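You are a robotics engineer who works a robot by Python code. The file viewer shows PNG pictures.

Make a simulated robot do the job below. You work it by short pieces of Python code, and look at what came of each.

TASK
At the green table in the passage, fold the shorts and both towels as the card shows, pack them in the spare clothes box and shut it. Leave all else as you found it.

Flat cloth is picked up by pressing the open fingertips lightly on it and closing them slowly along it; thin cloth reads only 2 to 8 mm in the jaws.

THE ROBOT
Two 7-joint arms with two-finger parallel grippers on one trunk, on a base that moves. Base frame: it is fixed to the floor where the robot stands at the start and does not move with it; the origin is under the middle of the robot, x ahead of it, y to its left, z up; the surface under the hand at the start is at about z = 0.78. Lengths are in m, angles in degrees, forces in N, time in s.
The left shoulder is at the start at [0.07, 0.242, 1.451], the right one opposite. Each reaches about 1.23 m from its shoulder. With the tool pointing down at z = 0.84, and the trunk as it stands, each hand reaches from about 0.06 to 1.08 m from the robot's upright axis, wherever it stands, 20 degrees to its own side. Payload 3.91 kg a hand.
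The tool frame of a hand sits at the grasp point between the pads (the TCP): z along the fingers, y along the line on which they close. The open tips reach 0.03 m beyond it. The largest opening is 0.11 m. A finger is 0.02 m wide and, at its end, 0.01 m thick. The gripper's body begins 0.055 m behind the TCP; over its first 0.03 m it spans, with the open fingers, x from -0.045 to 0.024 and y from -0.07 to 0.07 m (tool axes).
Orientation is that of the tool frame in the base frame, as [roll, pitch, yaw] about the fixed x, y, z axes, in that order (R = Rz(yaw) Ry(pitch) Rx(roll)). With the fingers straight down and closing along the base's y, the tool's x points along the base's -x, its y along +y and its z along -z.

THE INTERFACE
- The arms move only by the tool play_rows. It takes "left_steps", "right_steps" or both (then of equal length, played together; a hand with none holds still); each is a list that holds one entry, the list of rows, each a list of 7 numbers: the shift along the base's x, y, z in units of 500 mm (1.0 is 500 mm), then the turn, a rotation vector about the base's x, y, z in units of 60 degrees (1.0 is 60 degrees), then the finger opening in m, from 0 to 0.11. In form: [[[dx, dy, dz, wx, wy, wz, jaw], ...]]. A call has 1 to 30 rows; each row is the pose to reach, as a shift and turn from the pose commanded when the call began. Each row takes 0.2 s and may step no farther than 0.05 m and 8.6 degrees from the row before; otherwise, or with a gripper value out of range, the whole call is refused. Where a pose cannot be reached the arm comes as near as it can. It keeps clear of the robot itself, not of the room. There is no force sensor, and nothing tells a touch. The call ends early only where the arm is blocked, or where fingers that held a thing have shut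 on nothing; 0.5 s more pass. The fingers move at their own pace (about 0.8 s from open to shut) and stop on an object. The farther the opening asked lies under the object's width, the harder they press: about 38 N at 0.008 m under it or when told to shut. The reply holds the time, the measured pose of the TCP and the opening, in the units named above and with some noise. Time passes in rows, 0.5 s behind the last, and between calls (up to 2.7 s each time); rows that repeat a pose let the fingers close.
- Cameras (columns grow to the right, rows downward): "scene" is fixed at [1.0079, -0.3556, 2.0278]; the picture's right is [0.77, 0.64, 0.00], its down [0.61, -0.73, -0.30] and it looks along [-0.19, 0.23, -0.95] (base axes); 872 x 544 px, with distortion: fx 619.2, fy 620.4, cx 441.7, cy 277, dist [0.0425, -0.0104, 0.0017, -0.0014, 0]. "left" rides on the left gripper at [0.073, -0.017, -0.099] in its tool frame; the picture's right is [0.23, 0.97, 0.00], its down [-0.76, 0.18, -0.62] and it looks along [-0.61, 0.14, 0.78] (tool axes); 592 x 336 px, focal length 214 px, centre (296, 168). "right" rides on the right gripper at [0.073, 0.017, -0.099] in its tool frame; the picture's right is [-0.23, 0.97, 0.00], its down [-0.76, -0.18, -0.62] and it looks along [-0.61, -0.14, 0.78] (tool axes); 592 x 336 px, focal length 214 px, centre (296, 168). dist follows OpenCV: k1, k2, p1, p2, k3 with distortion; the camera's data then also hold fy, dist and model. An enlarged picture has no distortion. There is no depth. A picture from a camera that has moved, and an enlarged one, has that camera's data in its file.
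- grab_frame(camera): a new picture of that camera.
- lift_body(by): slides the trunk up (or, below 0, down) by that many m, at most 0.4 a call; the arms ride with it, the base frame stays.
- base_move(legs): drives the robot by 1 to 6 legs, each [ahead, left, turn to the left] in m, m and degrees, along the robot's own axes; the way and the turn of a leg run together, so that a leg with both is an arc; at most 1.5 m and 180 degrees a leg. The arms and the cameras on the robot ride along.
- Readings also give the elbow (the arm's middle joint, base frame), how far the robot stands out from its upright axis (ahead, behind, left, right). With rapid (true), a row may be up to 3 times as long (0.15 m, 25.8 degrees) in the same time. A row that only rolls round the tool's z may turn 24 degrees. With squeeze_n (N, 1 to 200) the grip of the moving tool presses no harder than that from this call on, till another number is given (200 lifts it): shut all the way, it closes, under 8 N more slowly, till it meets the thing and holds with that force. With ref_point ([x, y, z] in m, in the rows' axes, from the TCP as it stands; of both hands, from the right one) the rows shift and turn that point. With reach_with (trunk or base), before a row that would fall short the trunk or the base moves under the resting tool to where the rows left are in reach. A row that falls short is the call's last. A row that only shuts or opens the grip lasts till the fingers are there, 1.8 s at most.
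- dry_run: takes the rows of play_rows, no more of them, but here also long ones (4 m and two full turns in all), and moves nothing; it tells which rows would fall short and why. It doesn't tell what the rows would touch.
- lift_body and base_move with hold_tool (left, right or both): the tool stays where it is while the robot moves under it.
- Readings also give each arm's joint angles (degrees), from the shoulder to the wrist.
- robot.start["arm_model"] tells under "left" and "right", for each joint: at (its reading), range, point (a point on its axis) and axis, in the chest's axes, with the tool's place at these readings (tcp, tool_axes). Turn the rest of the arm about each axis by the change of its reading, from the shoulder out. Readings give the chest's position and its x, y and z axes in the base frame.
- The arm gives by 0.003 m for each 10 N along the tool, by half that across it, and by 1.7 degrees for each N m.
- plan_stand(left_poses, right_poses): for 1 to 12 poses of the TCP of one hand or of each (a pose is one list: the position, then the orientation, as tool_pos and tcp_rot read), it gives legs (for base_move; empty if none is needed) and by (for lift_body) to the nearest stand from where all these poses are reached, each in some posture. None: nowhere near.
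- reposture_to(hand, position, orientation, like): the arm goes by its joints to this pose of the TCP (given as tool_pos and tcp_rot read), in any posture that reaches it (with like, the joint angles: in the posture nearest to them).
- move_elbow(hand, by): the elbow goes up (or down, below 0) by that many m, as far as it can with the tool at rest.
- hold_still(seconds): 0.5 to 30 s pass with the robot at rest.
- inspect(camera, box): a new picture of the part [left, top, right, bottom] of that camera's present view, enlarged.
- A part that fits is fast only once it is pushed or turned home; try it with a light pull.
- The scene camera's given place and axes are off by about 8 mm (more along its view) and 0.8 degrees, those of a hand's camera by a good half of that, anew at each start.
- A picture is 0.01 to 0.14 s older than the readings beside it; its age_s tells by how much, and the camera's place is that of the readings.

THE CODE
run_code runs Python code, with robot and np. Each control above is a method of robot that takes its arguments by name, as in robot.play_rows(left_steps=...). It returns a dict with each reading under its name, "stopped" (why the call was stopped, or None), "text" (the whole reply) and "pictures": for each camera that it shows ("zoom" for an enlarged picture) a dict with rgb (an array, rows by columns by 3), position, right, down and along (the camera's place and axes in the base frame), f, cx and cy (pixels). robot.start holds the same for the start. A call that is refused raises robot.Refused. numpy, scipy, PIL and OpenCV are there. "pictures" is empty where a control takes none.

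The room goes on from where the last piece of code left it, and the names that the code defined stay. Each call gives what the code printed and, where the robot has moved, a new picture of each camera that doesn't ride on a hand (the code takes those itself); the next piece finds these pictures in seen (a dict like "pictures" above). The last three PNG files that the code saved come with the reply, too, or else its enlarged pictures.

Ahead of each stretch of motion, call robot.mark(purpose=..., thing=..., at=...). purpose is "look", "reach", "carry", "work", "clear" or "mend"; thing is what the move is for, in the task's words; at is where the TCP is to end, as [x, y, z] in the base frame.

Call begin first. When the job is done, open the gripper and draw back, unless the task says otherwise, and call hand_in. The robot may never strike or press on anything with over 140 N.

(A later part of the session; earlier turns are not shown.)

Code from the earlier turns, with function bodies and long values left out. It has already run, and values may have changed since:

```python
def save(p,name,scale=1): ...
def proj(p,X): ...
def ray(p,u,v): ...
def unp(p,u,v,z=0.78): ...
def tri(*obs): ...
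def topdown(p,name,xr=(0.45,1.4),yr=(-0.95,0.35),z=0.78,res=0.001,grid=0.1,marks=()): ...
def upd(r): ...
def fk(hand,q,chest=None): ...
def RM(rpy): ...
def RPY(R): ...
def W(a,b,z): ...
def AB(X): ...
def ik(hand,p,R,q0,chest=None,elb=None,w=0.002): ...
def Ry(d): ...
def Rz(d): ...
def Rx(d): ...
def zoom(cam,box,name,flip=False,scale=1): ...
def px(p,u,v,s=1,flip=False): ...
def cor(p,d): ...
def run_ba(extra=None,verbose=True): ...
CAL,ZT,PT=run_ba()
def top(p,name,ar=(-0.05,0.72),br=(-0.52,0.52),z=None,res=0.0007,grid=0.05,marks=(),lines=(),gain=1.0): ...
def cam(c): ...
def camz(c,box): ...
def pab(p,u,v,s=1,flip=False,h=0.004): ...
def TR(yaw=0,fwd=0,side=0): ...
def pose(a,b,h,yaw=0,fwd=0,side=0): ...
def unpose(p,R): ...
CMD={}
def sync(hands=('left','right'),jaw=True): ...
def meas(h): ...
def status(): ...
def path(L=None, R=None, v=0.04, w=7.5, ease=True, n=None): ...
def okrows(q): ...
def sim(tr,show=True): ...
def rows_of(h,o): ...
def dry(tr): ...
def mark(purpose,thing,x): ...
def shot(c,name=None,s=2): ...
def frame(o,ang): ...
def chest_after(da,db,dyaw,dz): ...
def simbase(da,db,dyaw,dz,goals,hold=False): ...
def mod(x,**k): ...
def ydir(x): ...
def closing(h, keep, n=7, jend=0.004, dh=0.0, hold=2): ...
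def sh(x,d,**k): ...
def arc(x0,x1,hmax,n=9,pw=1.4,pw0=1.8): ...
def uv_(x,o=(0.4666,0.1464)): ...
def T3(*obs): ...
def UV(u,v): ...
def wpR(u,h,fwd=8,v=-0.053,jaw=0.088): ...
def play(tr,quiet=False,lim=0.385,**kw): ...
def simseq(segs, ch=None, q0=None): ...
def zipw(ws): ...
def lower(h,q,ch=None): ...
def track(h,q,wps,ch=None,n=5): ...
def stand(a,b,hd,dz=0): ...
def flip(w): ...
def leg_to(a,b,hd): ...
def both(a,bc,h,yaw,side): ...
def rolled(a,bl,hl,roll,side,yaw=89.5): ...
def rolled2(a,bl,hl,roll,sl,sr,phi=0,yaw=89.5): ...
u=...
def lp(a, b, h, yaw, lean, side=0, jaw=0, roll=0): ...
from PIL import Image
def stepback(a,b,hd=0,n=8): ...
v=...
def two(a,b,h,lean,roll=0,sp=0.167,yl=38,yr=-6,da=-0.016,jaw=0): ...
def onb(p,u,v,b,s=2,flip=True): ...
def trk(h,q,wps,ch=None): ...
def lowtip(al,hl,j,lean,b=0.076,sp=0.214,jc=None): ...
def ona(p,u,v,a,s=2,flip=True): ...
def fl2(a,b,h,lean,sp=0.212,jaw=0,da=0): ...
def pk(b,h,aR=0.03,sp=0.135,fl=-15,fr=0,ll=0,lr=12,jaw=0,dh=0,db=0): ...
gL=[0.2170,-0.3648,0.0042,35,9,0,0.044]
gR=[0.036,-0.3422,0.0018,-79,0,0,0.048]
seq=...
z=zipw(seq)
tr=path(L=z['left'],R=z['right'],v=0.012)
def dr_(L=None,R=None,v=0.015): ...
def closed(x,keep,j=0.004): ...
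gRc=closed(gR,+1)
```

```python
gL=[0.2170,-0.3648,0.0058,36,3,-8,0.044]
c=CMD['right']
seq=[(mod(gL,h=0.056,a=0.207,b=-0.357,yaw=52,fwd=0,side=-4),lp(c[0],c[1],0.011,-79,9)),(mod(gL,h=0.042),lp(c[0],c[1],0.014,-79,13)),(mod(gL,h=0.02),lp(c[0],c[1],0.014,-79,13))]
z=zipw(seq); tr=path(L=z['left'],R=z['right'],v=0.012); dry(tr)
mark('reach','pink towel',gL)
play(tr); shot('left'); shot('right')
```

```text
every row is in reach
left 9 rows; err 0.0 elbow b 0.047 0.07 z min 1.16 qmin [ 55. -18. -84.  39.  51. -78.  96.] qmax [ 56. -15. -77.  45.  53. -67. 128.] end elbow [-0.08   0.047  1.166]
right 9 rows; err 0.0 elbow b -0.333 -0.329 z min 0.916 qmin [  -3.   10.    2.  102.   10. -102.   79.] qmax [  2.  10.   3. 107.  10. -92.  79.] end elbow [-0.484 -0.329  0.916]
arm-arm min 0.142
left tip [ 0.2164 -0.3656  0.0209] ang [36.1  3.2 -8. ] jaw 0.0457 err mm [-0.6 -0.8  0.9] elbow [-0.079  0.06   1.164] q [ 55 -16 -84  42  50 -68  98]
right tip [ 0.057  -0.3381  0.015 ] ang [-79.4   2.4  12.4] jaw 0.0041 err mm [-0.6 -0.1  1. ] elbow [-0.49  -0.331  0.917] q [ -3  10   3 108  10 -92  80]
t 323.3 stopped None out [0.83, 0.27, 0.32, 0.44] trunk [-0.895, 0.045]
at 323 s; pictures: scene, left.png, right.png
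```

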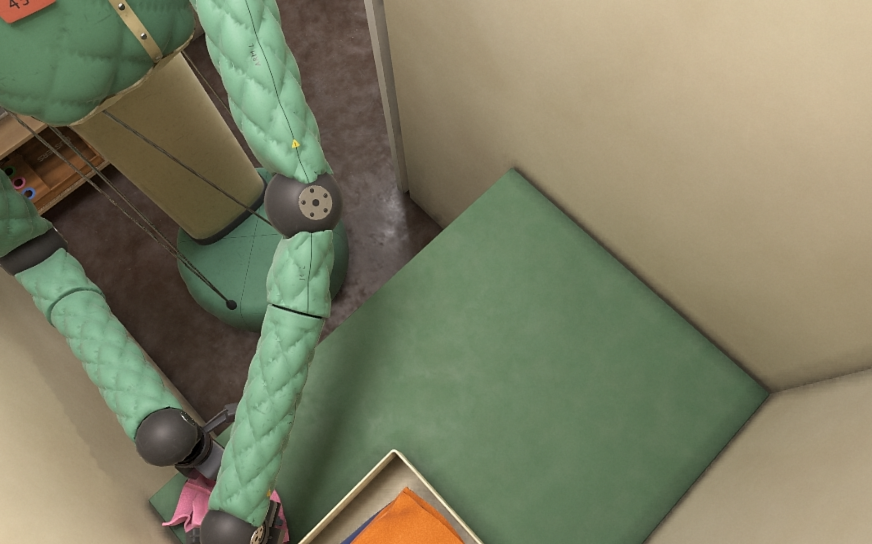

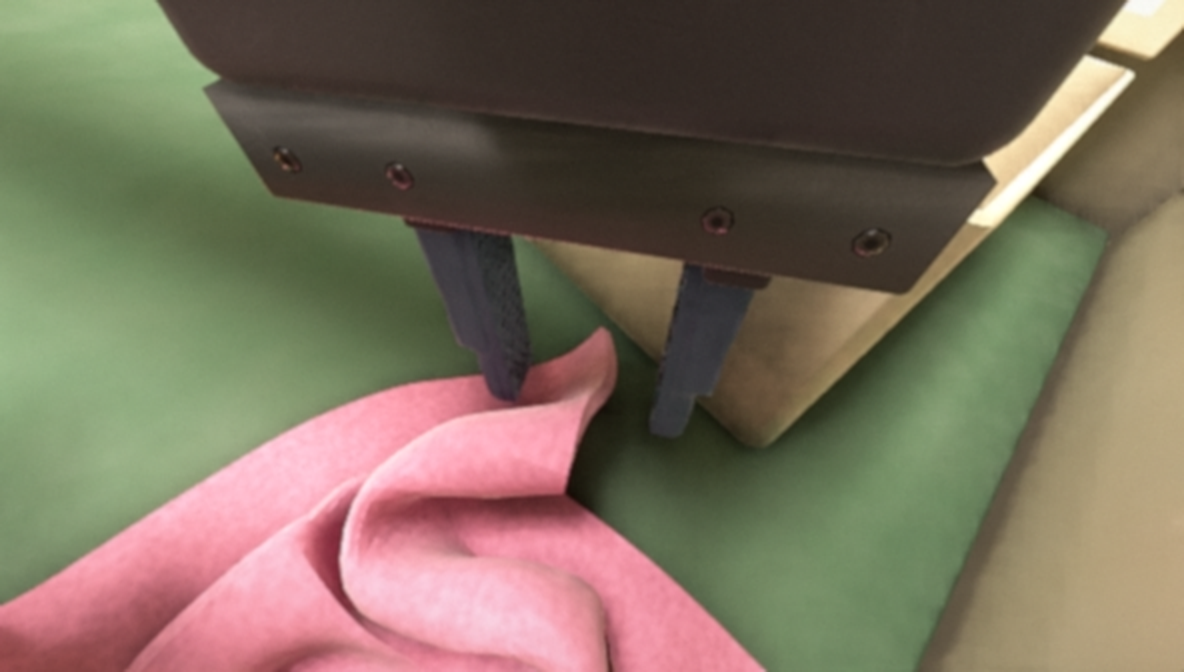

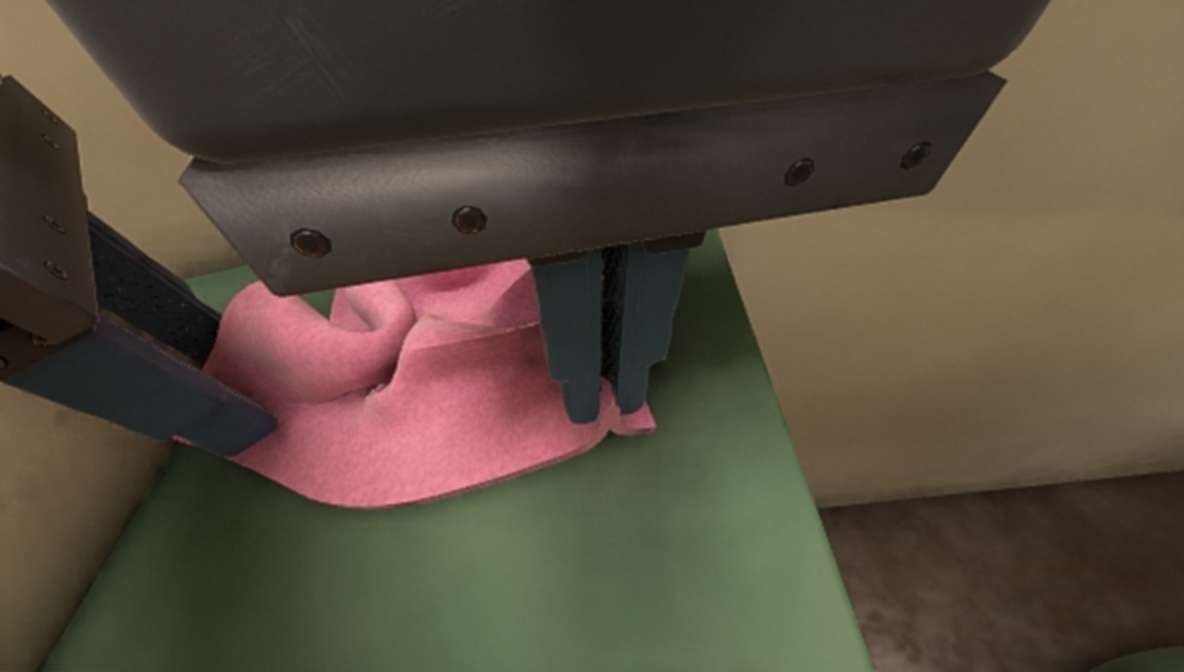

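```python
g=mod(gL,h=0.007,da=0.001,db=0.001)
tr=path(L=[g],v=0.008); CM=CMD['left'].copy(); play(tr,quiet=True)
c=closing('left',+1,n=6); 
play({'left':c},quiet=True); status(); shot('left'); shot('right')
```

```text
left tip [ 0.2056 -0.3485  0.0079] ang [36.1  3.2 -8. ] jaw 0.0037 err mm [-0.6 -0.9  0.9] elbow [-0.079  0.084  1.149] q [ 54 -14 -84  46  49 -69 100]
right tip [ 0.0569 -0.3382  0.0149] ang [-79.4   2.4  12.4] jaw 0.0041 err mm [-0.7 -0.2  0.9] elbow [-0.49  -0.331  0.917] q [ -3  10   3 108  10 -92  80]
t 326.1 stopped None out [0.82, 0.27, 0.32, 0.43] trunk [-0.895, 0.045]
at 326 s; pictures: scene, left.png, right.png
```

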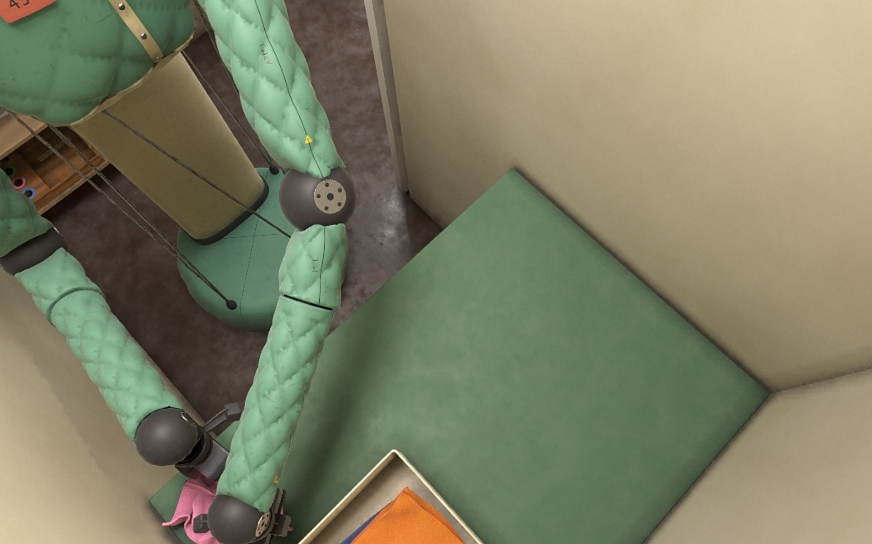

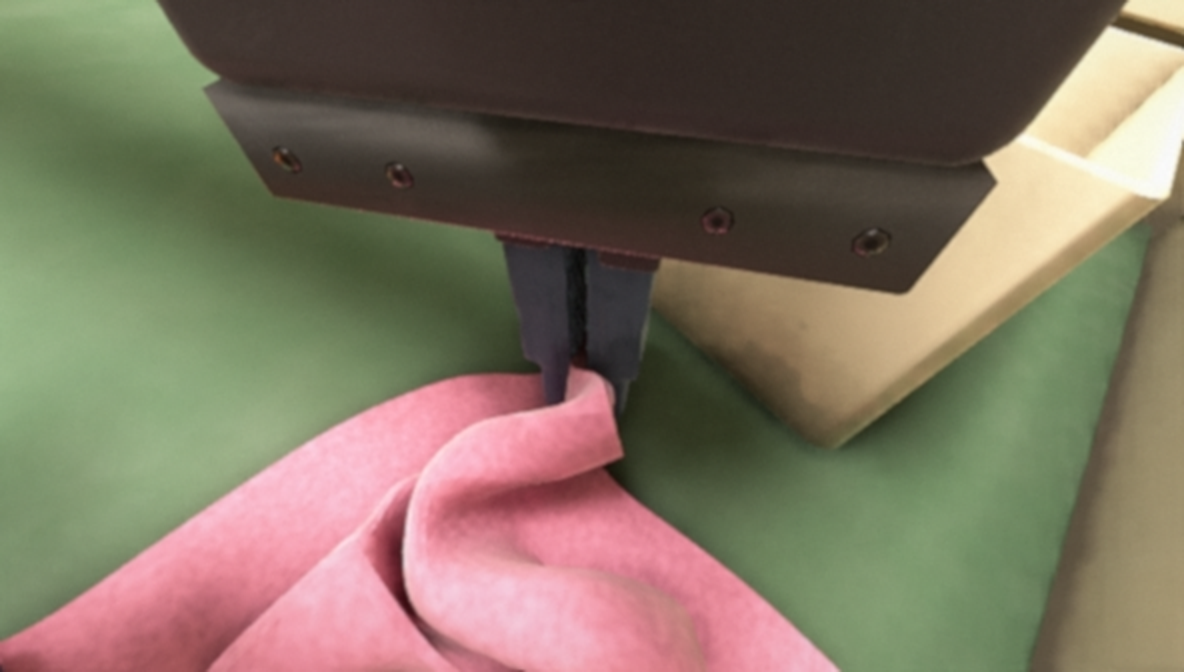

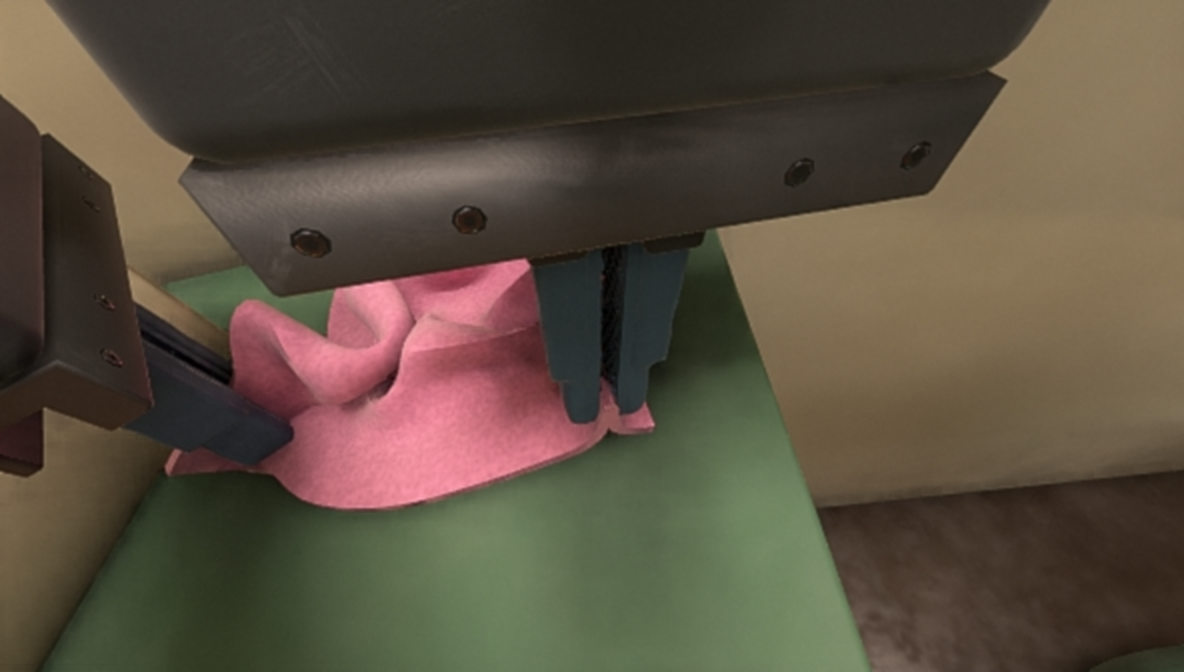

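```python
def pk(b,h,lr,ll,aR=0.032,sp=0.149,yl=70,yr=-88,roll=0,dh=-0.012,db=-0.008,jaw=0):
    return (lp(aR+sp,b+db/2,h+dh/2,yl,ll,jaw=jaw,roll=roll),lp(aR,b-db/2,h-dh/2,yr,lr,jaw=jaw,roll=roll))
up=[pk(-0.335,0.06,15,6,aR=0.05,yl=45,yr=-82,dh=-0.008,roll=-4),pk(-0.29,0.16,23,9,aR=0.042,yl=60,yr=-85,roll=-2),pk(-0.20,0.265,31,14,aR=0.035),pk(-0.12,0.285,33,16)]
z=zipw(up); tr=path(L=z['left'],R=z['right'],v=[0.02,0.03,0.03,0.022]); dry(tr)
mark('carry','pink towel',up[-1][1])
play(tr); shot('left'); shot('right')
ps=cam('scene'); top(ps,'top.png',(-0.2,0.3),(-0.4,0.15),res=0.0005)
```

```text
every row is in reach
left 16 rows; err 0.0 elbow b 0.077 0.346 z min 1.151 qmin [ 54. -15. -83.  45.  45. -97. 100.] qmax [ 60.  14. -73.  98.  50. -69. 144.] end elbow [-0.032  0.346  1.188]
right 16 rows; err 0.0 elbow b -0.332 -0.193 z min 0.909 qmin [  -3.   -4.  -15.  108.  -11. -105.   80.] qmax [  2.  10.   3. 136.   9. -92.  96.] end elbow [-0.444 -0.193  0.912]
arm-arm min 0.151
left tip [ 0.1806 -0.1232  0.2806] ang [ 70.5   5.2 -14.6] jaw 0.0036 err mm [-0.4  0.8  1.6] elbow [-0.03   0.35   1.198] q [ 61  14 -74  98  47 -97 144]
right tip [ 0.0317 -0.1146  0.2923] ang [-88.1   1.   32.7] jaw 0.0041 err mm [-0.3  1.4  1.3] elbow [-0.448 -0.19   0.912] q [   2   -4  -15  136  -11 -106   96]
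t 329.8 stopped None out [0.78, 0.27, 0.42, 0.32] trunk [-0.895, 0.045]
at 333 s; pictures: scene, left.png, right.png, top.png
```

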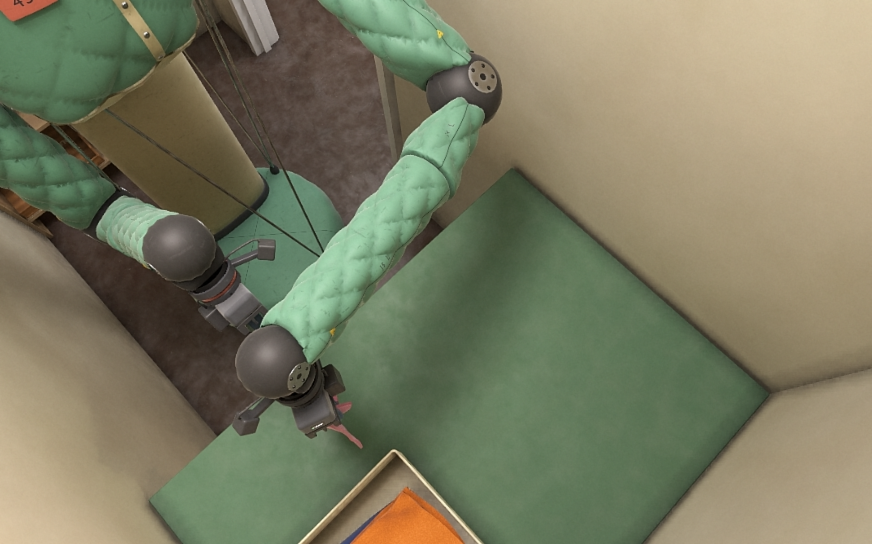

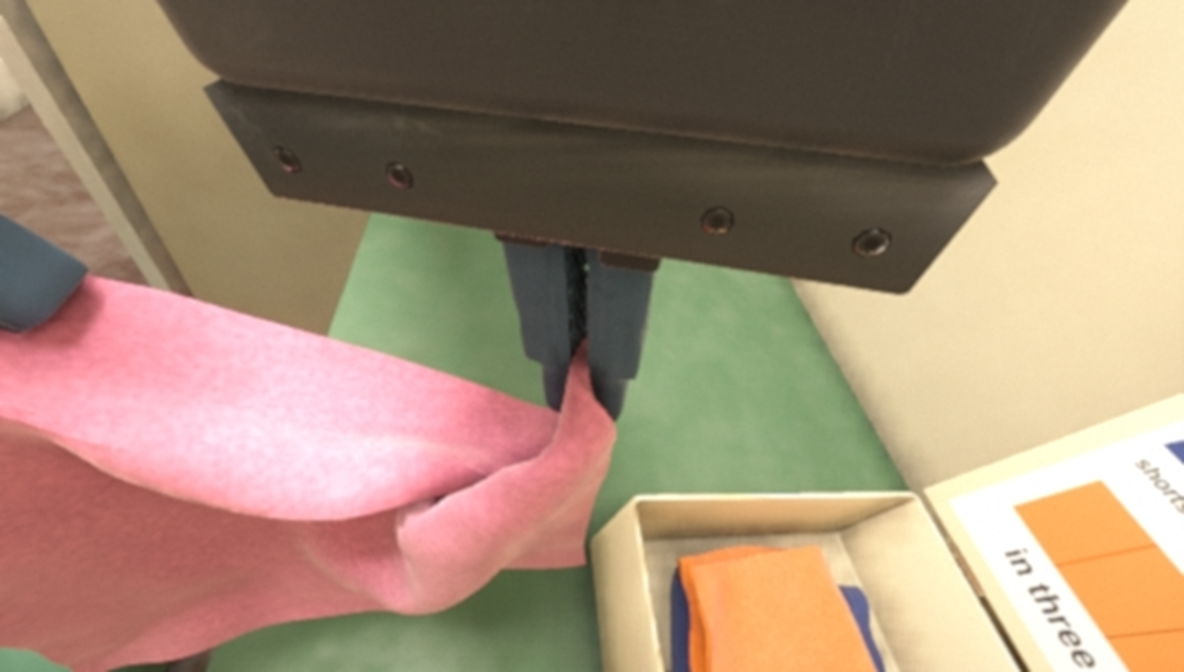

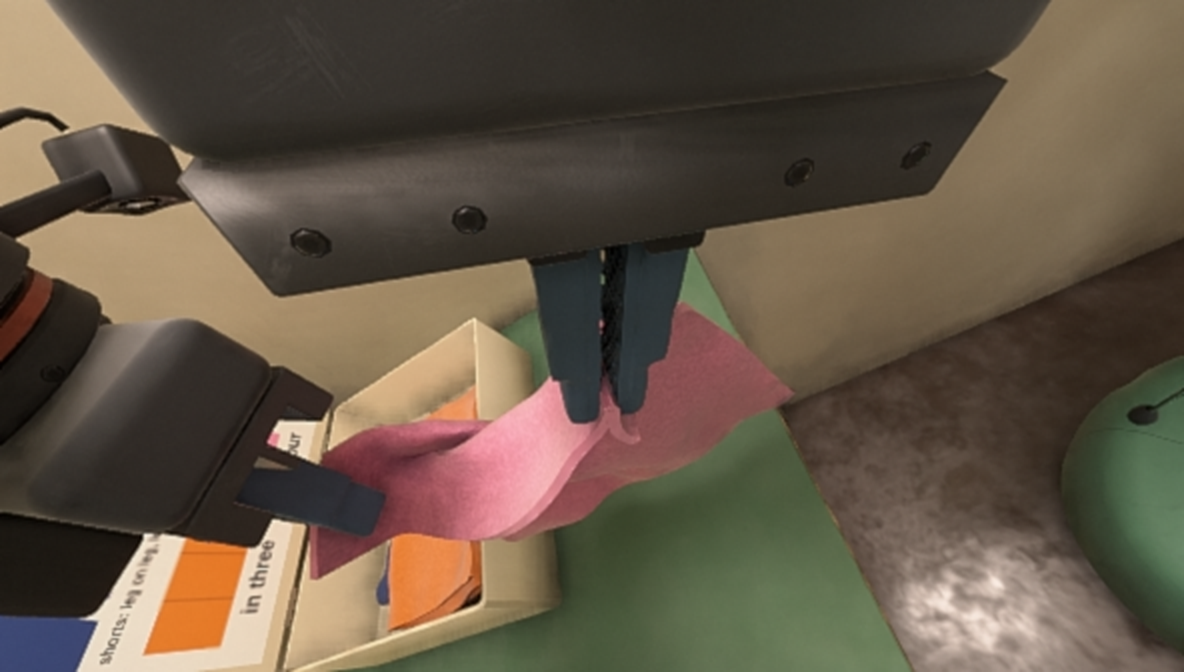

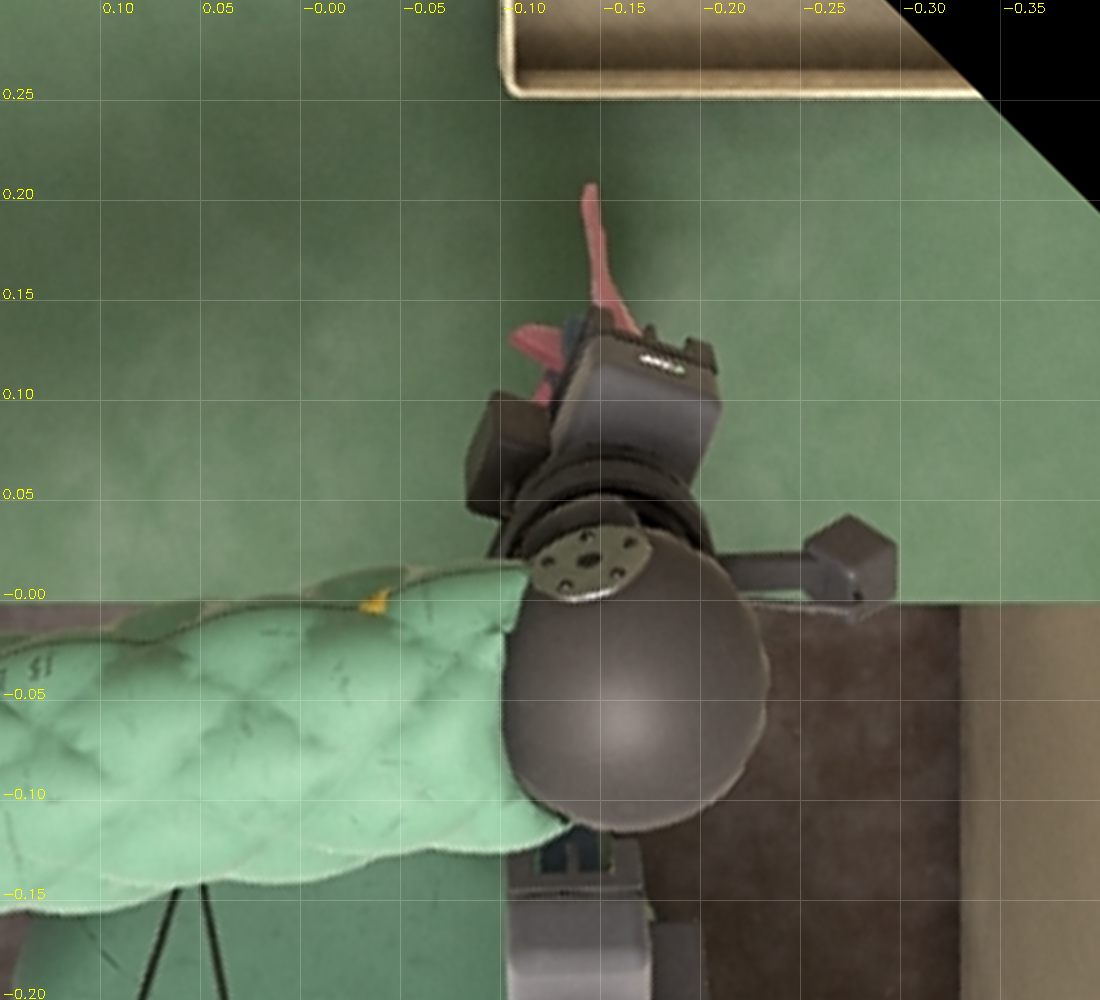

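```python
pr=cam('right'); pl=cam('left'); zs=camz('scene',[300,380,420,470])
Image.fromarray(zs['rgb']).save('zs.png')
u,v=proj(zs,W(0.208,-0.145,ZT))[:2] if np.ndim(proj(zs,W(0.208,-0.145,ZT)))==1 else proj(zs,W(0.208,-0.145,ZT))[0]
print(u,v,T3((pl,585,565,2,True),(zs,u,v,1,False)))
for b in (-0.11,-0.13,-0.15,-0.17): print('near corner',onb(pr,795,395,b),' edge bulge',onb(pr,683,302,b))
Zl=cor(zoom('left',[200,0,592,220],'zl.png',True,2),CAL['left']); Zr=cor(zoom('right',[170,20,470,200],'zr.png',True,2),CAL['right'])
```

```text
Traceback (most recent call last):
  File "code151", line 3, in <module>
    u,v=proj(zs,W(0.208,-0.145,ZT))[:2] if np.ndim(proj(zs,W(0.208,-0.145,ZT)))==1 else proj(zs,W(0.208,-0.145,ZT))[0]
                                           ~~~~~~~^^^^^^^^^^^^^^^^^^^^^^^^^^^^^
ValueError: setting an array element with a sequence. The requested array has an inhomogeneous shape after 1 dimensions. The detected shape was (2,) + inhomogeneous part.
at 333 s; pictures: zs.png
```

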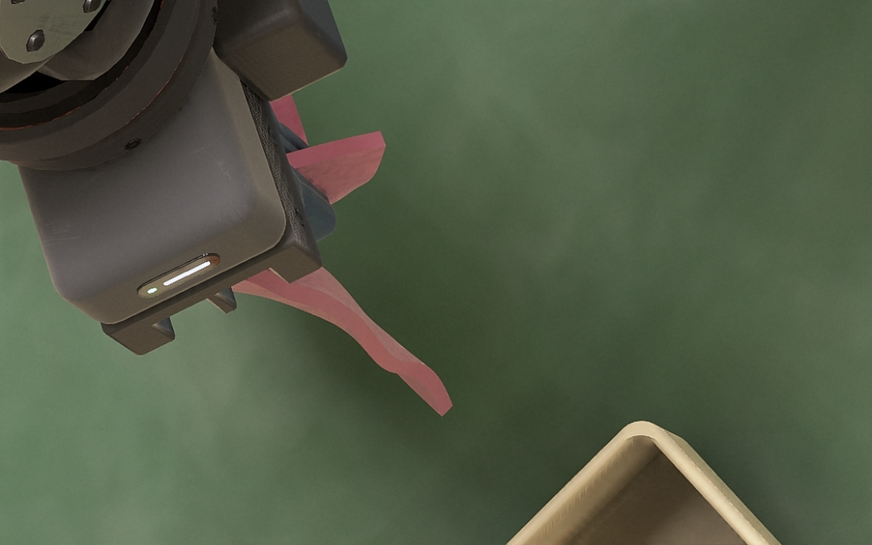

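```python
print(T3((pl,585,565,2,True),(zs,445,413,1,False)))
for b in (-0.11,-0.13,-0.15,-0.17): print('near corner',onb(pr,795,395,b),' edge bulge',onb(pr,683,302,b))
Zl=cor(zoom('left',[200,0,592,220],'zl.png',True,2),CAL['left']); Zr=cor(zoom('right',[170,20,470,200],'zr.png',True,2),CAL['right'])
```

```text
(array([ 0.2239, -0.1421,  0.1094]), array([2., 2.]))
near corner [-0.0234 -0.11    0.2315]  edge bulge [-0.0111 -0.11    0.3191]
near corner [-0.0232 -0.13    0.1807]  edge bulge [-0.0074 -0.13    0.2934]
near corner [-0.0229 -0.15    0.1299]  edge bulge [-0.0036 -0.15    0.2678]
near corner [-0.0227 -0.17    0.0791]  edge bulge [ 0.0001 -0.17    0.2421]
at 333 s; pictures: zl.png, zr.png
```

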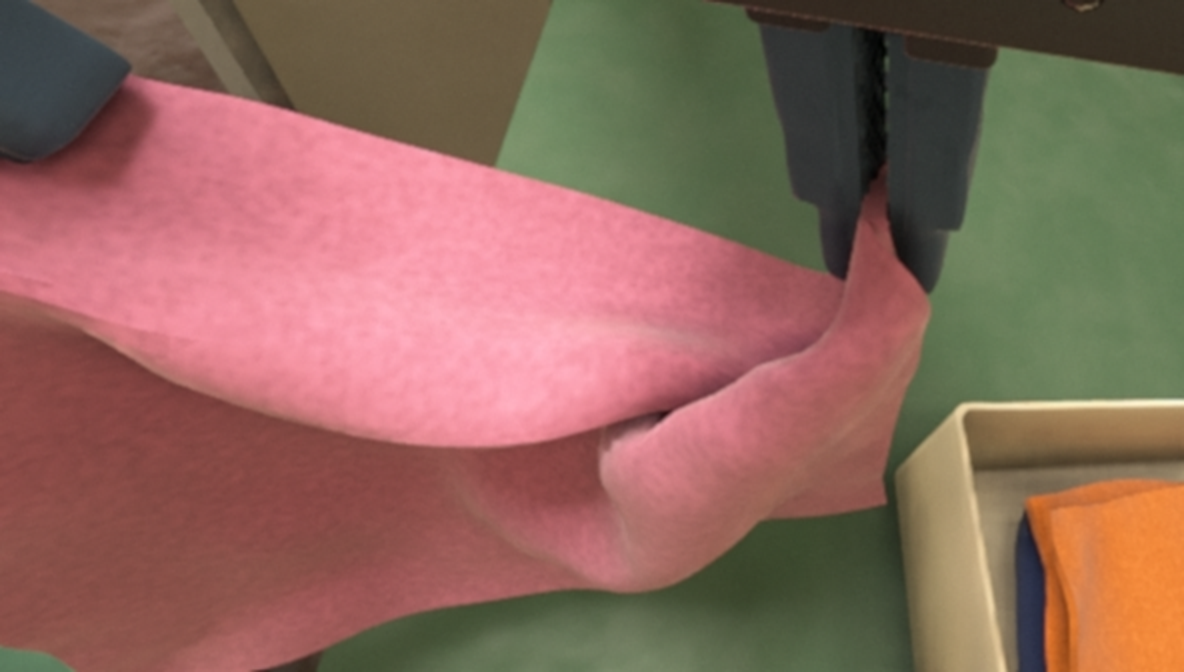

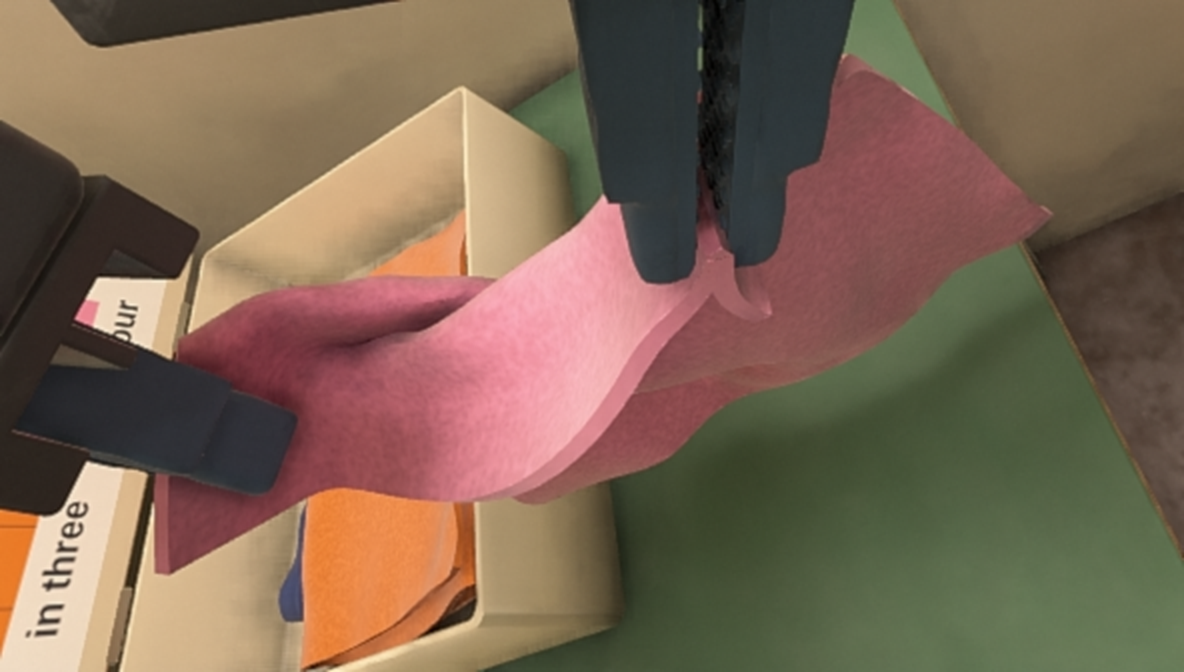

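```python
def pk(b,h,lr,ll,aR=0.029,sp=0.16,yl=84,yr=-88,roll=0,dh=-0.010,db=-0.008,jaw=0):
    return (lp(aR+sp,b+db/2,h+dh/2,yl,ll,jaw=jaw,roll=roll),lp(aR,b-db/2,h-dh/2,yr,lr,jaw=jaw,roll=roll))
dn=[pk(-0.112,0.225,27,12,sp=0.157,yl=78),pk(-0.13,0.192,24,10),pk(-0.17,0.163,21,8),pk(-0.212,0.13,18,6)]
z=zipw(dn); tr=path(L=z['left'],R=z['right'],v=0.018); dry(tr)
mark('work','pink towel',dn[-1][1])
play(tr); shot('left'); shot('right')
ps=cam('scene'); top(ps,'top.png',(-0.2,0.3),(-0.4,0.15),res=0.0005)
```

```text
every row is in reach
left 13 rows; err 0.0 elbow b 0.233 0.351 z min 1.133 qmin [ 53.   2. -75.  74.  45. -96. 145.] qmax [ 60.  14. -73.  97.  47. -89. 153.] end elbow [-0.056  0.233  1.133]
right 13 rows; err 0.0 elbow b -0.242 -0.187 z min 0.908 qmin [  -3.   -4.  -15.  123.  -11. -105.   92.] qmax [   1.    1.   -4.  135.   -0. -102.   97.] end elbow [-0.489 -0.242  0.908]
arm-arm min 0.167
left tip [ 0.1887 -0.2165  0.1261] ang [84.2  0.6 -6. ] jaw 0.0036 err mm [-0.3 -0.5  1.1] elbow [-0.059  0.238  1.134] q [ 53   2 -74  76  45 -90 152]
right tip [ 0.0286 -0.2079  0.1366] ang [-88.1   0.9  18.1] jaw 0.0039 err mm [-0.4  0.1  1.6] elbow [-0.495 -0.246  0.908] q [  -4    1   -5  124   -1 -102   93]
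t 335.8 stopped None out [0.81, 0.27, 0.32, 0.32] trunk [-0.895, 0.045]
at 336 s; pictures: scene, left.png, right.png, top.png
```

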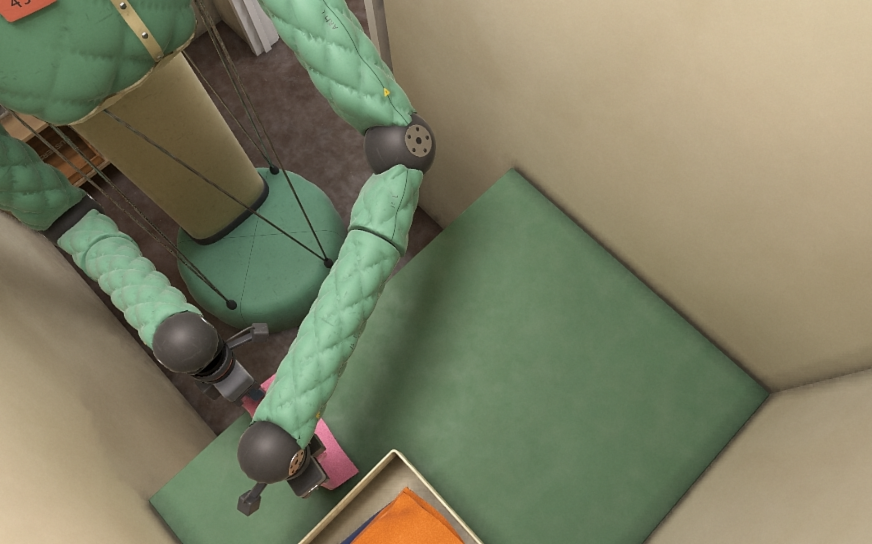

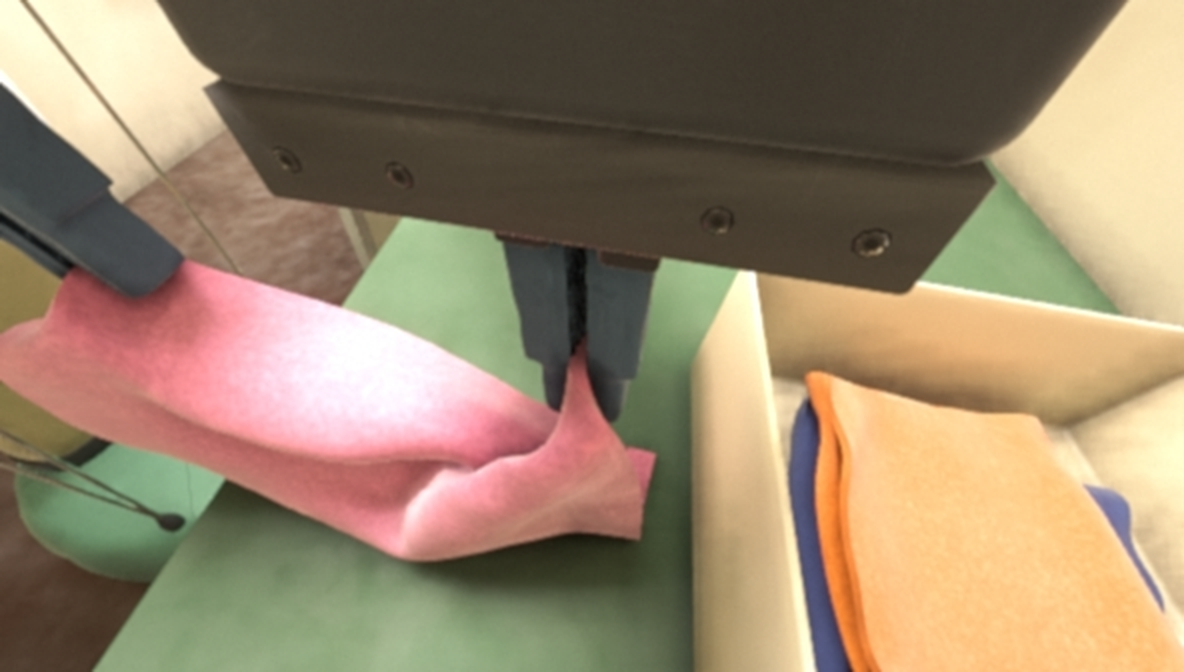

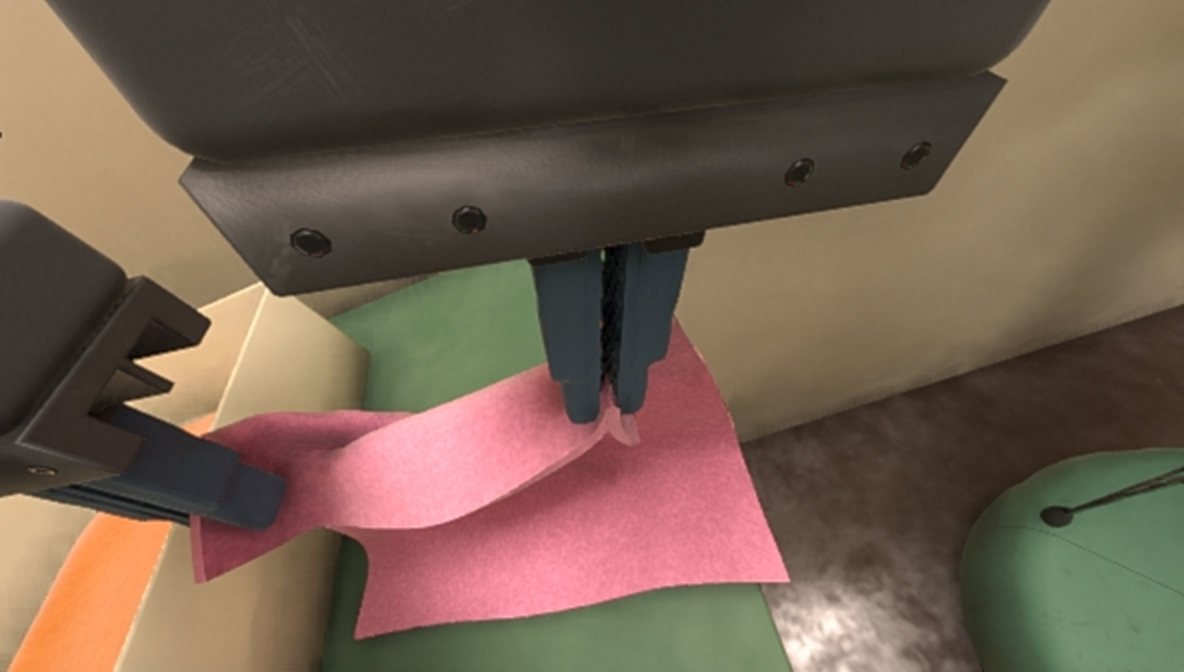

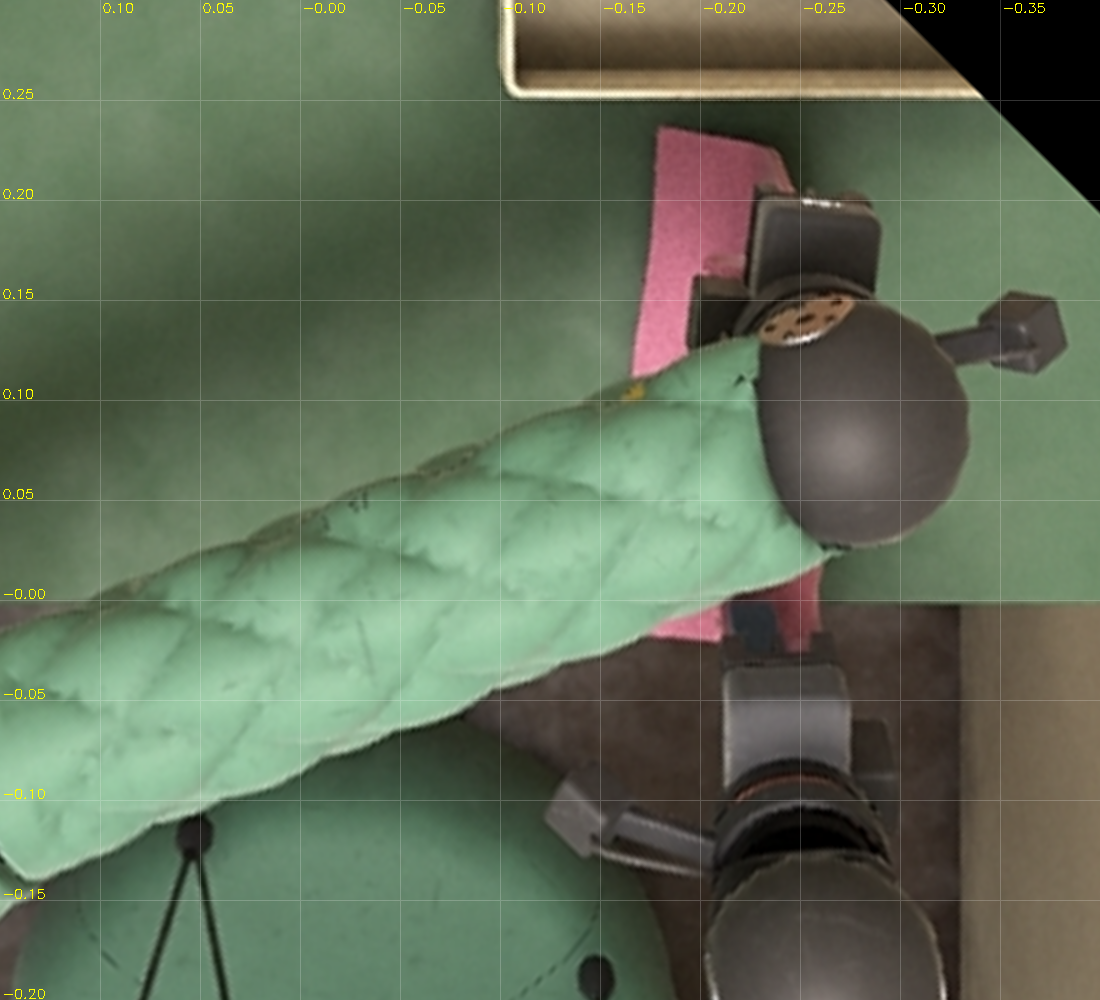

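```python
pr=cam('right'); pl=cam('left')
print([np.round(pab(pr,u,v,2,True,0.003)[:2],4) for u,v in ((355,638),(520,615),(680,585),(790,581),(745,455))])
print('held far corner',T3((pr,203,582,2,True),(pl,560,400,2,True)))
print([np.round(pab(pl,u,v,2,True,0.003)[:2],4) for u,v in ((655,452),(640,540),(570,533),(410,560),(225,482))])
top(pr,'tr.png',(-0.06,0.27),(-0.32,-0.1),ZT+0.003,res=0.0004,grid=0.02)
Zl=cor(zoom('left',[250,20,592,200],'zl.png',True,2),CAL['left'])
```

```text
[array([ 0.2372, -0.1792]), array([ 0.1271, -0.1671]), array([ 0.0357, -0.1605]), array([-0.0169, -0.1498]), array([-0.0217, -0.2141])]
held far corner (array([ 0.1882, -0.2019,  0.1234]), array([16.7, 16.7]))
[array([ 0.2404, -0.1763]), array([ 0.2338, -0.2295]), array([ 0.1947, -0.232 ]), array([ 0.1152, -0.2576]), array([ 0.0045, -0.2356])]
at 336 s; pictures: tr.png, zl.png
```

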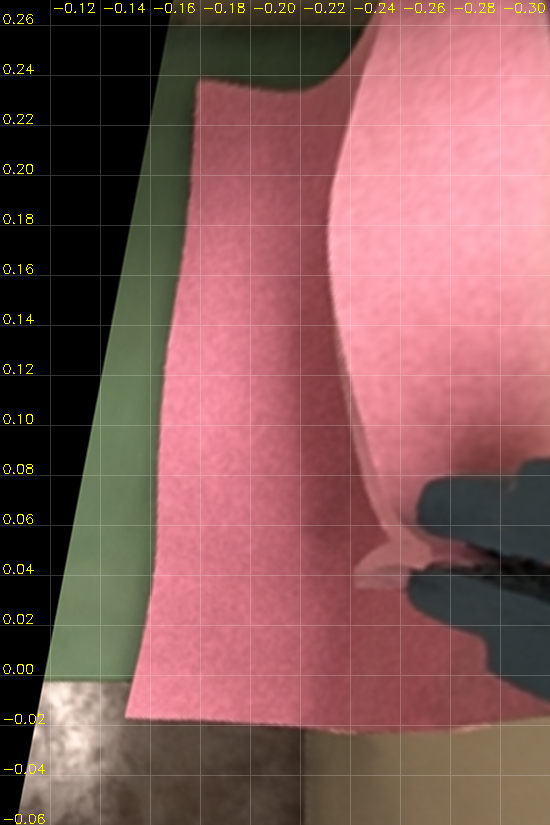

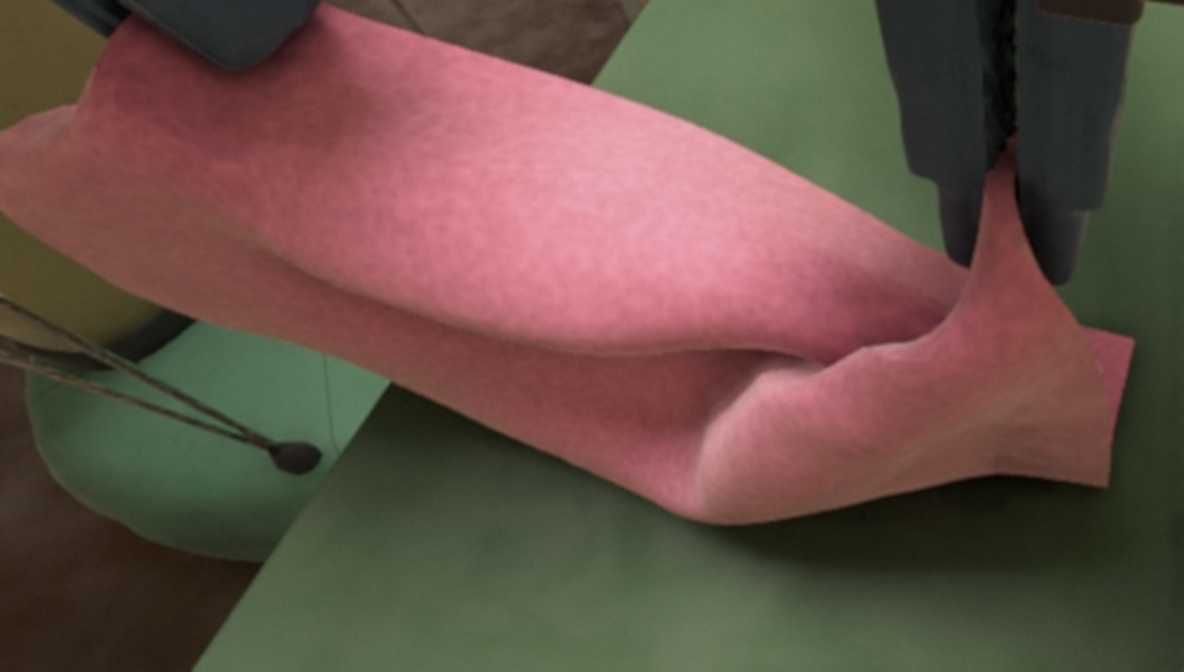

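```python
dn=[(lp(0.194,-0.252,0.094,84,5),lp(0.029,-0.236,0.116,-92,16)),
    (lp(0.196,-0.256,0.074,84,4),lp(0.031,-0.234,0.098,-94,14)),
    (lp(0.199,-0.236,0.056,84,4),lp(0.034,-0.208,0.072,-95,11)),
    (lp(0.201,-0.211,0.044,84,3),lp(0.037,-0.174,0.052,-96,8))]
z=zipw(dn); tr=path(L=z['left'],R=z['right'],v=0.014); dry(tr)
mark('work','pink towel',dn[-1][1])
play(tr); shot('left'); shot('right')
ps=cam('scene'); top(ps,'top.png',(-0.1,0.3),(-0.4,0.0),res=0.0004)
```

```text
every row is in reach
left 12 rows; err 0.0 elbow b 0.176 0.224 z min 1.115 qmin [ 51.  -4. -76.  63.  45. -89. 146.] qmax [ 53.   1. -75.  73.  46. -83. 151.] end elbow [-0.071  0.21   1.115]
right 12 rows; err 0.0 elbow b -0.251 -0.202 z min 0.908 qmin [  -3.   -3.   -4.  112.   -4. -102.   92.] qmax [  -1.    2.   -1.  123.    1. -102.   99.] end elbow [-0.473 -0.202  0.91 ]
arm-arm min 0.137
left tip [ 0.2005 -0.2114  0.0449] ang [83.8  0.1 -3. ] jaw 0.0037 err mm [-0.5 -0.4  0.9] elbow [-0.074  0.216  1.116] q [ 51   0 -75  66  46 -83 146]
right tip [ 0.0369 -0.174   0.0536] ang [-95.8  -0.7   8.2] jaw 0.0037 err mm [-0.1  0.   1.6] elbow [-0.481 -0.2    0.91 ] q [  -2   -4   -4  113   -4 -102   99]
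t 339.5 stopped None out [0.82, 0.27, 0.31, 0.32] trunk [-0.895, 0.045]
at 340 s; pictures: scene, left.png, right.png, top.png
```

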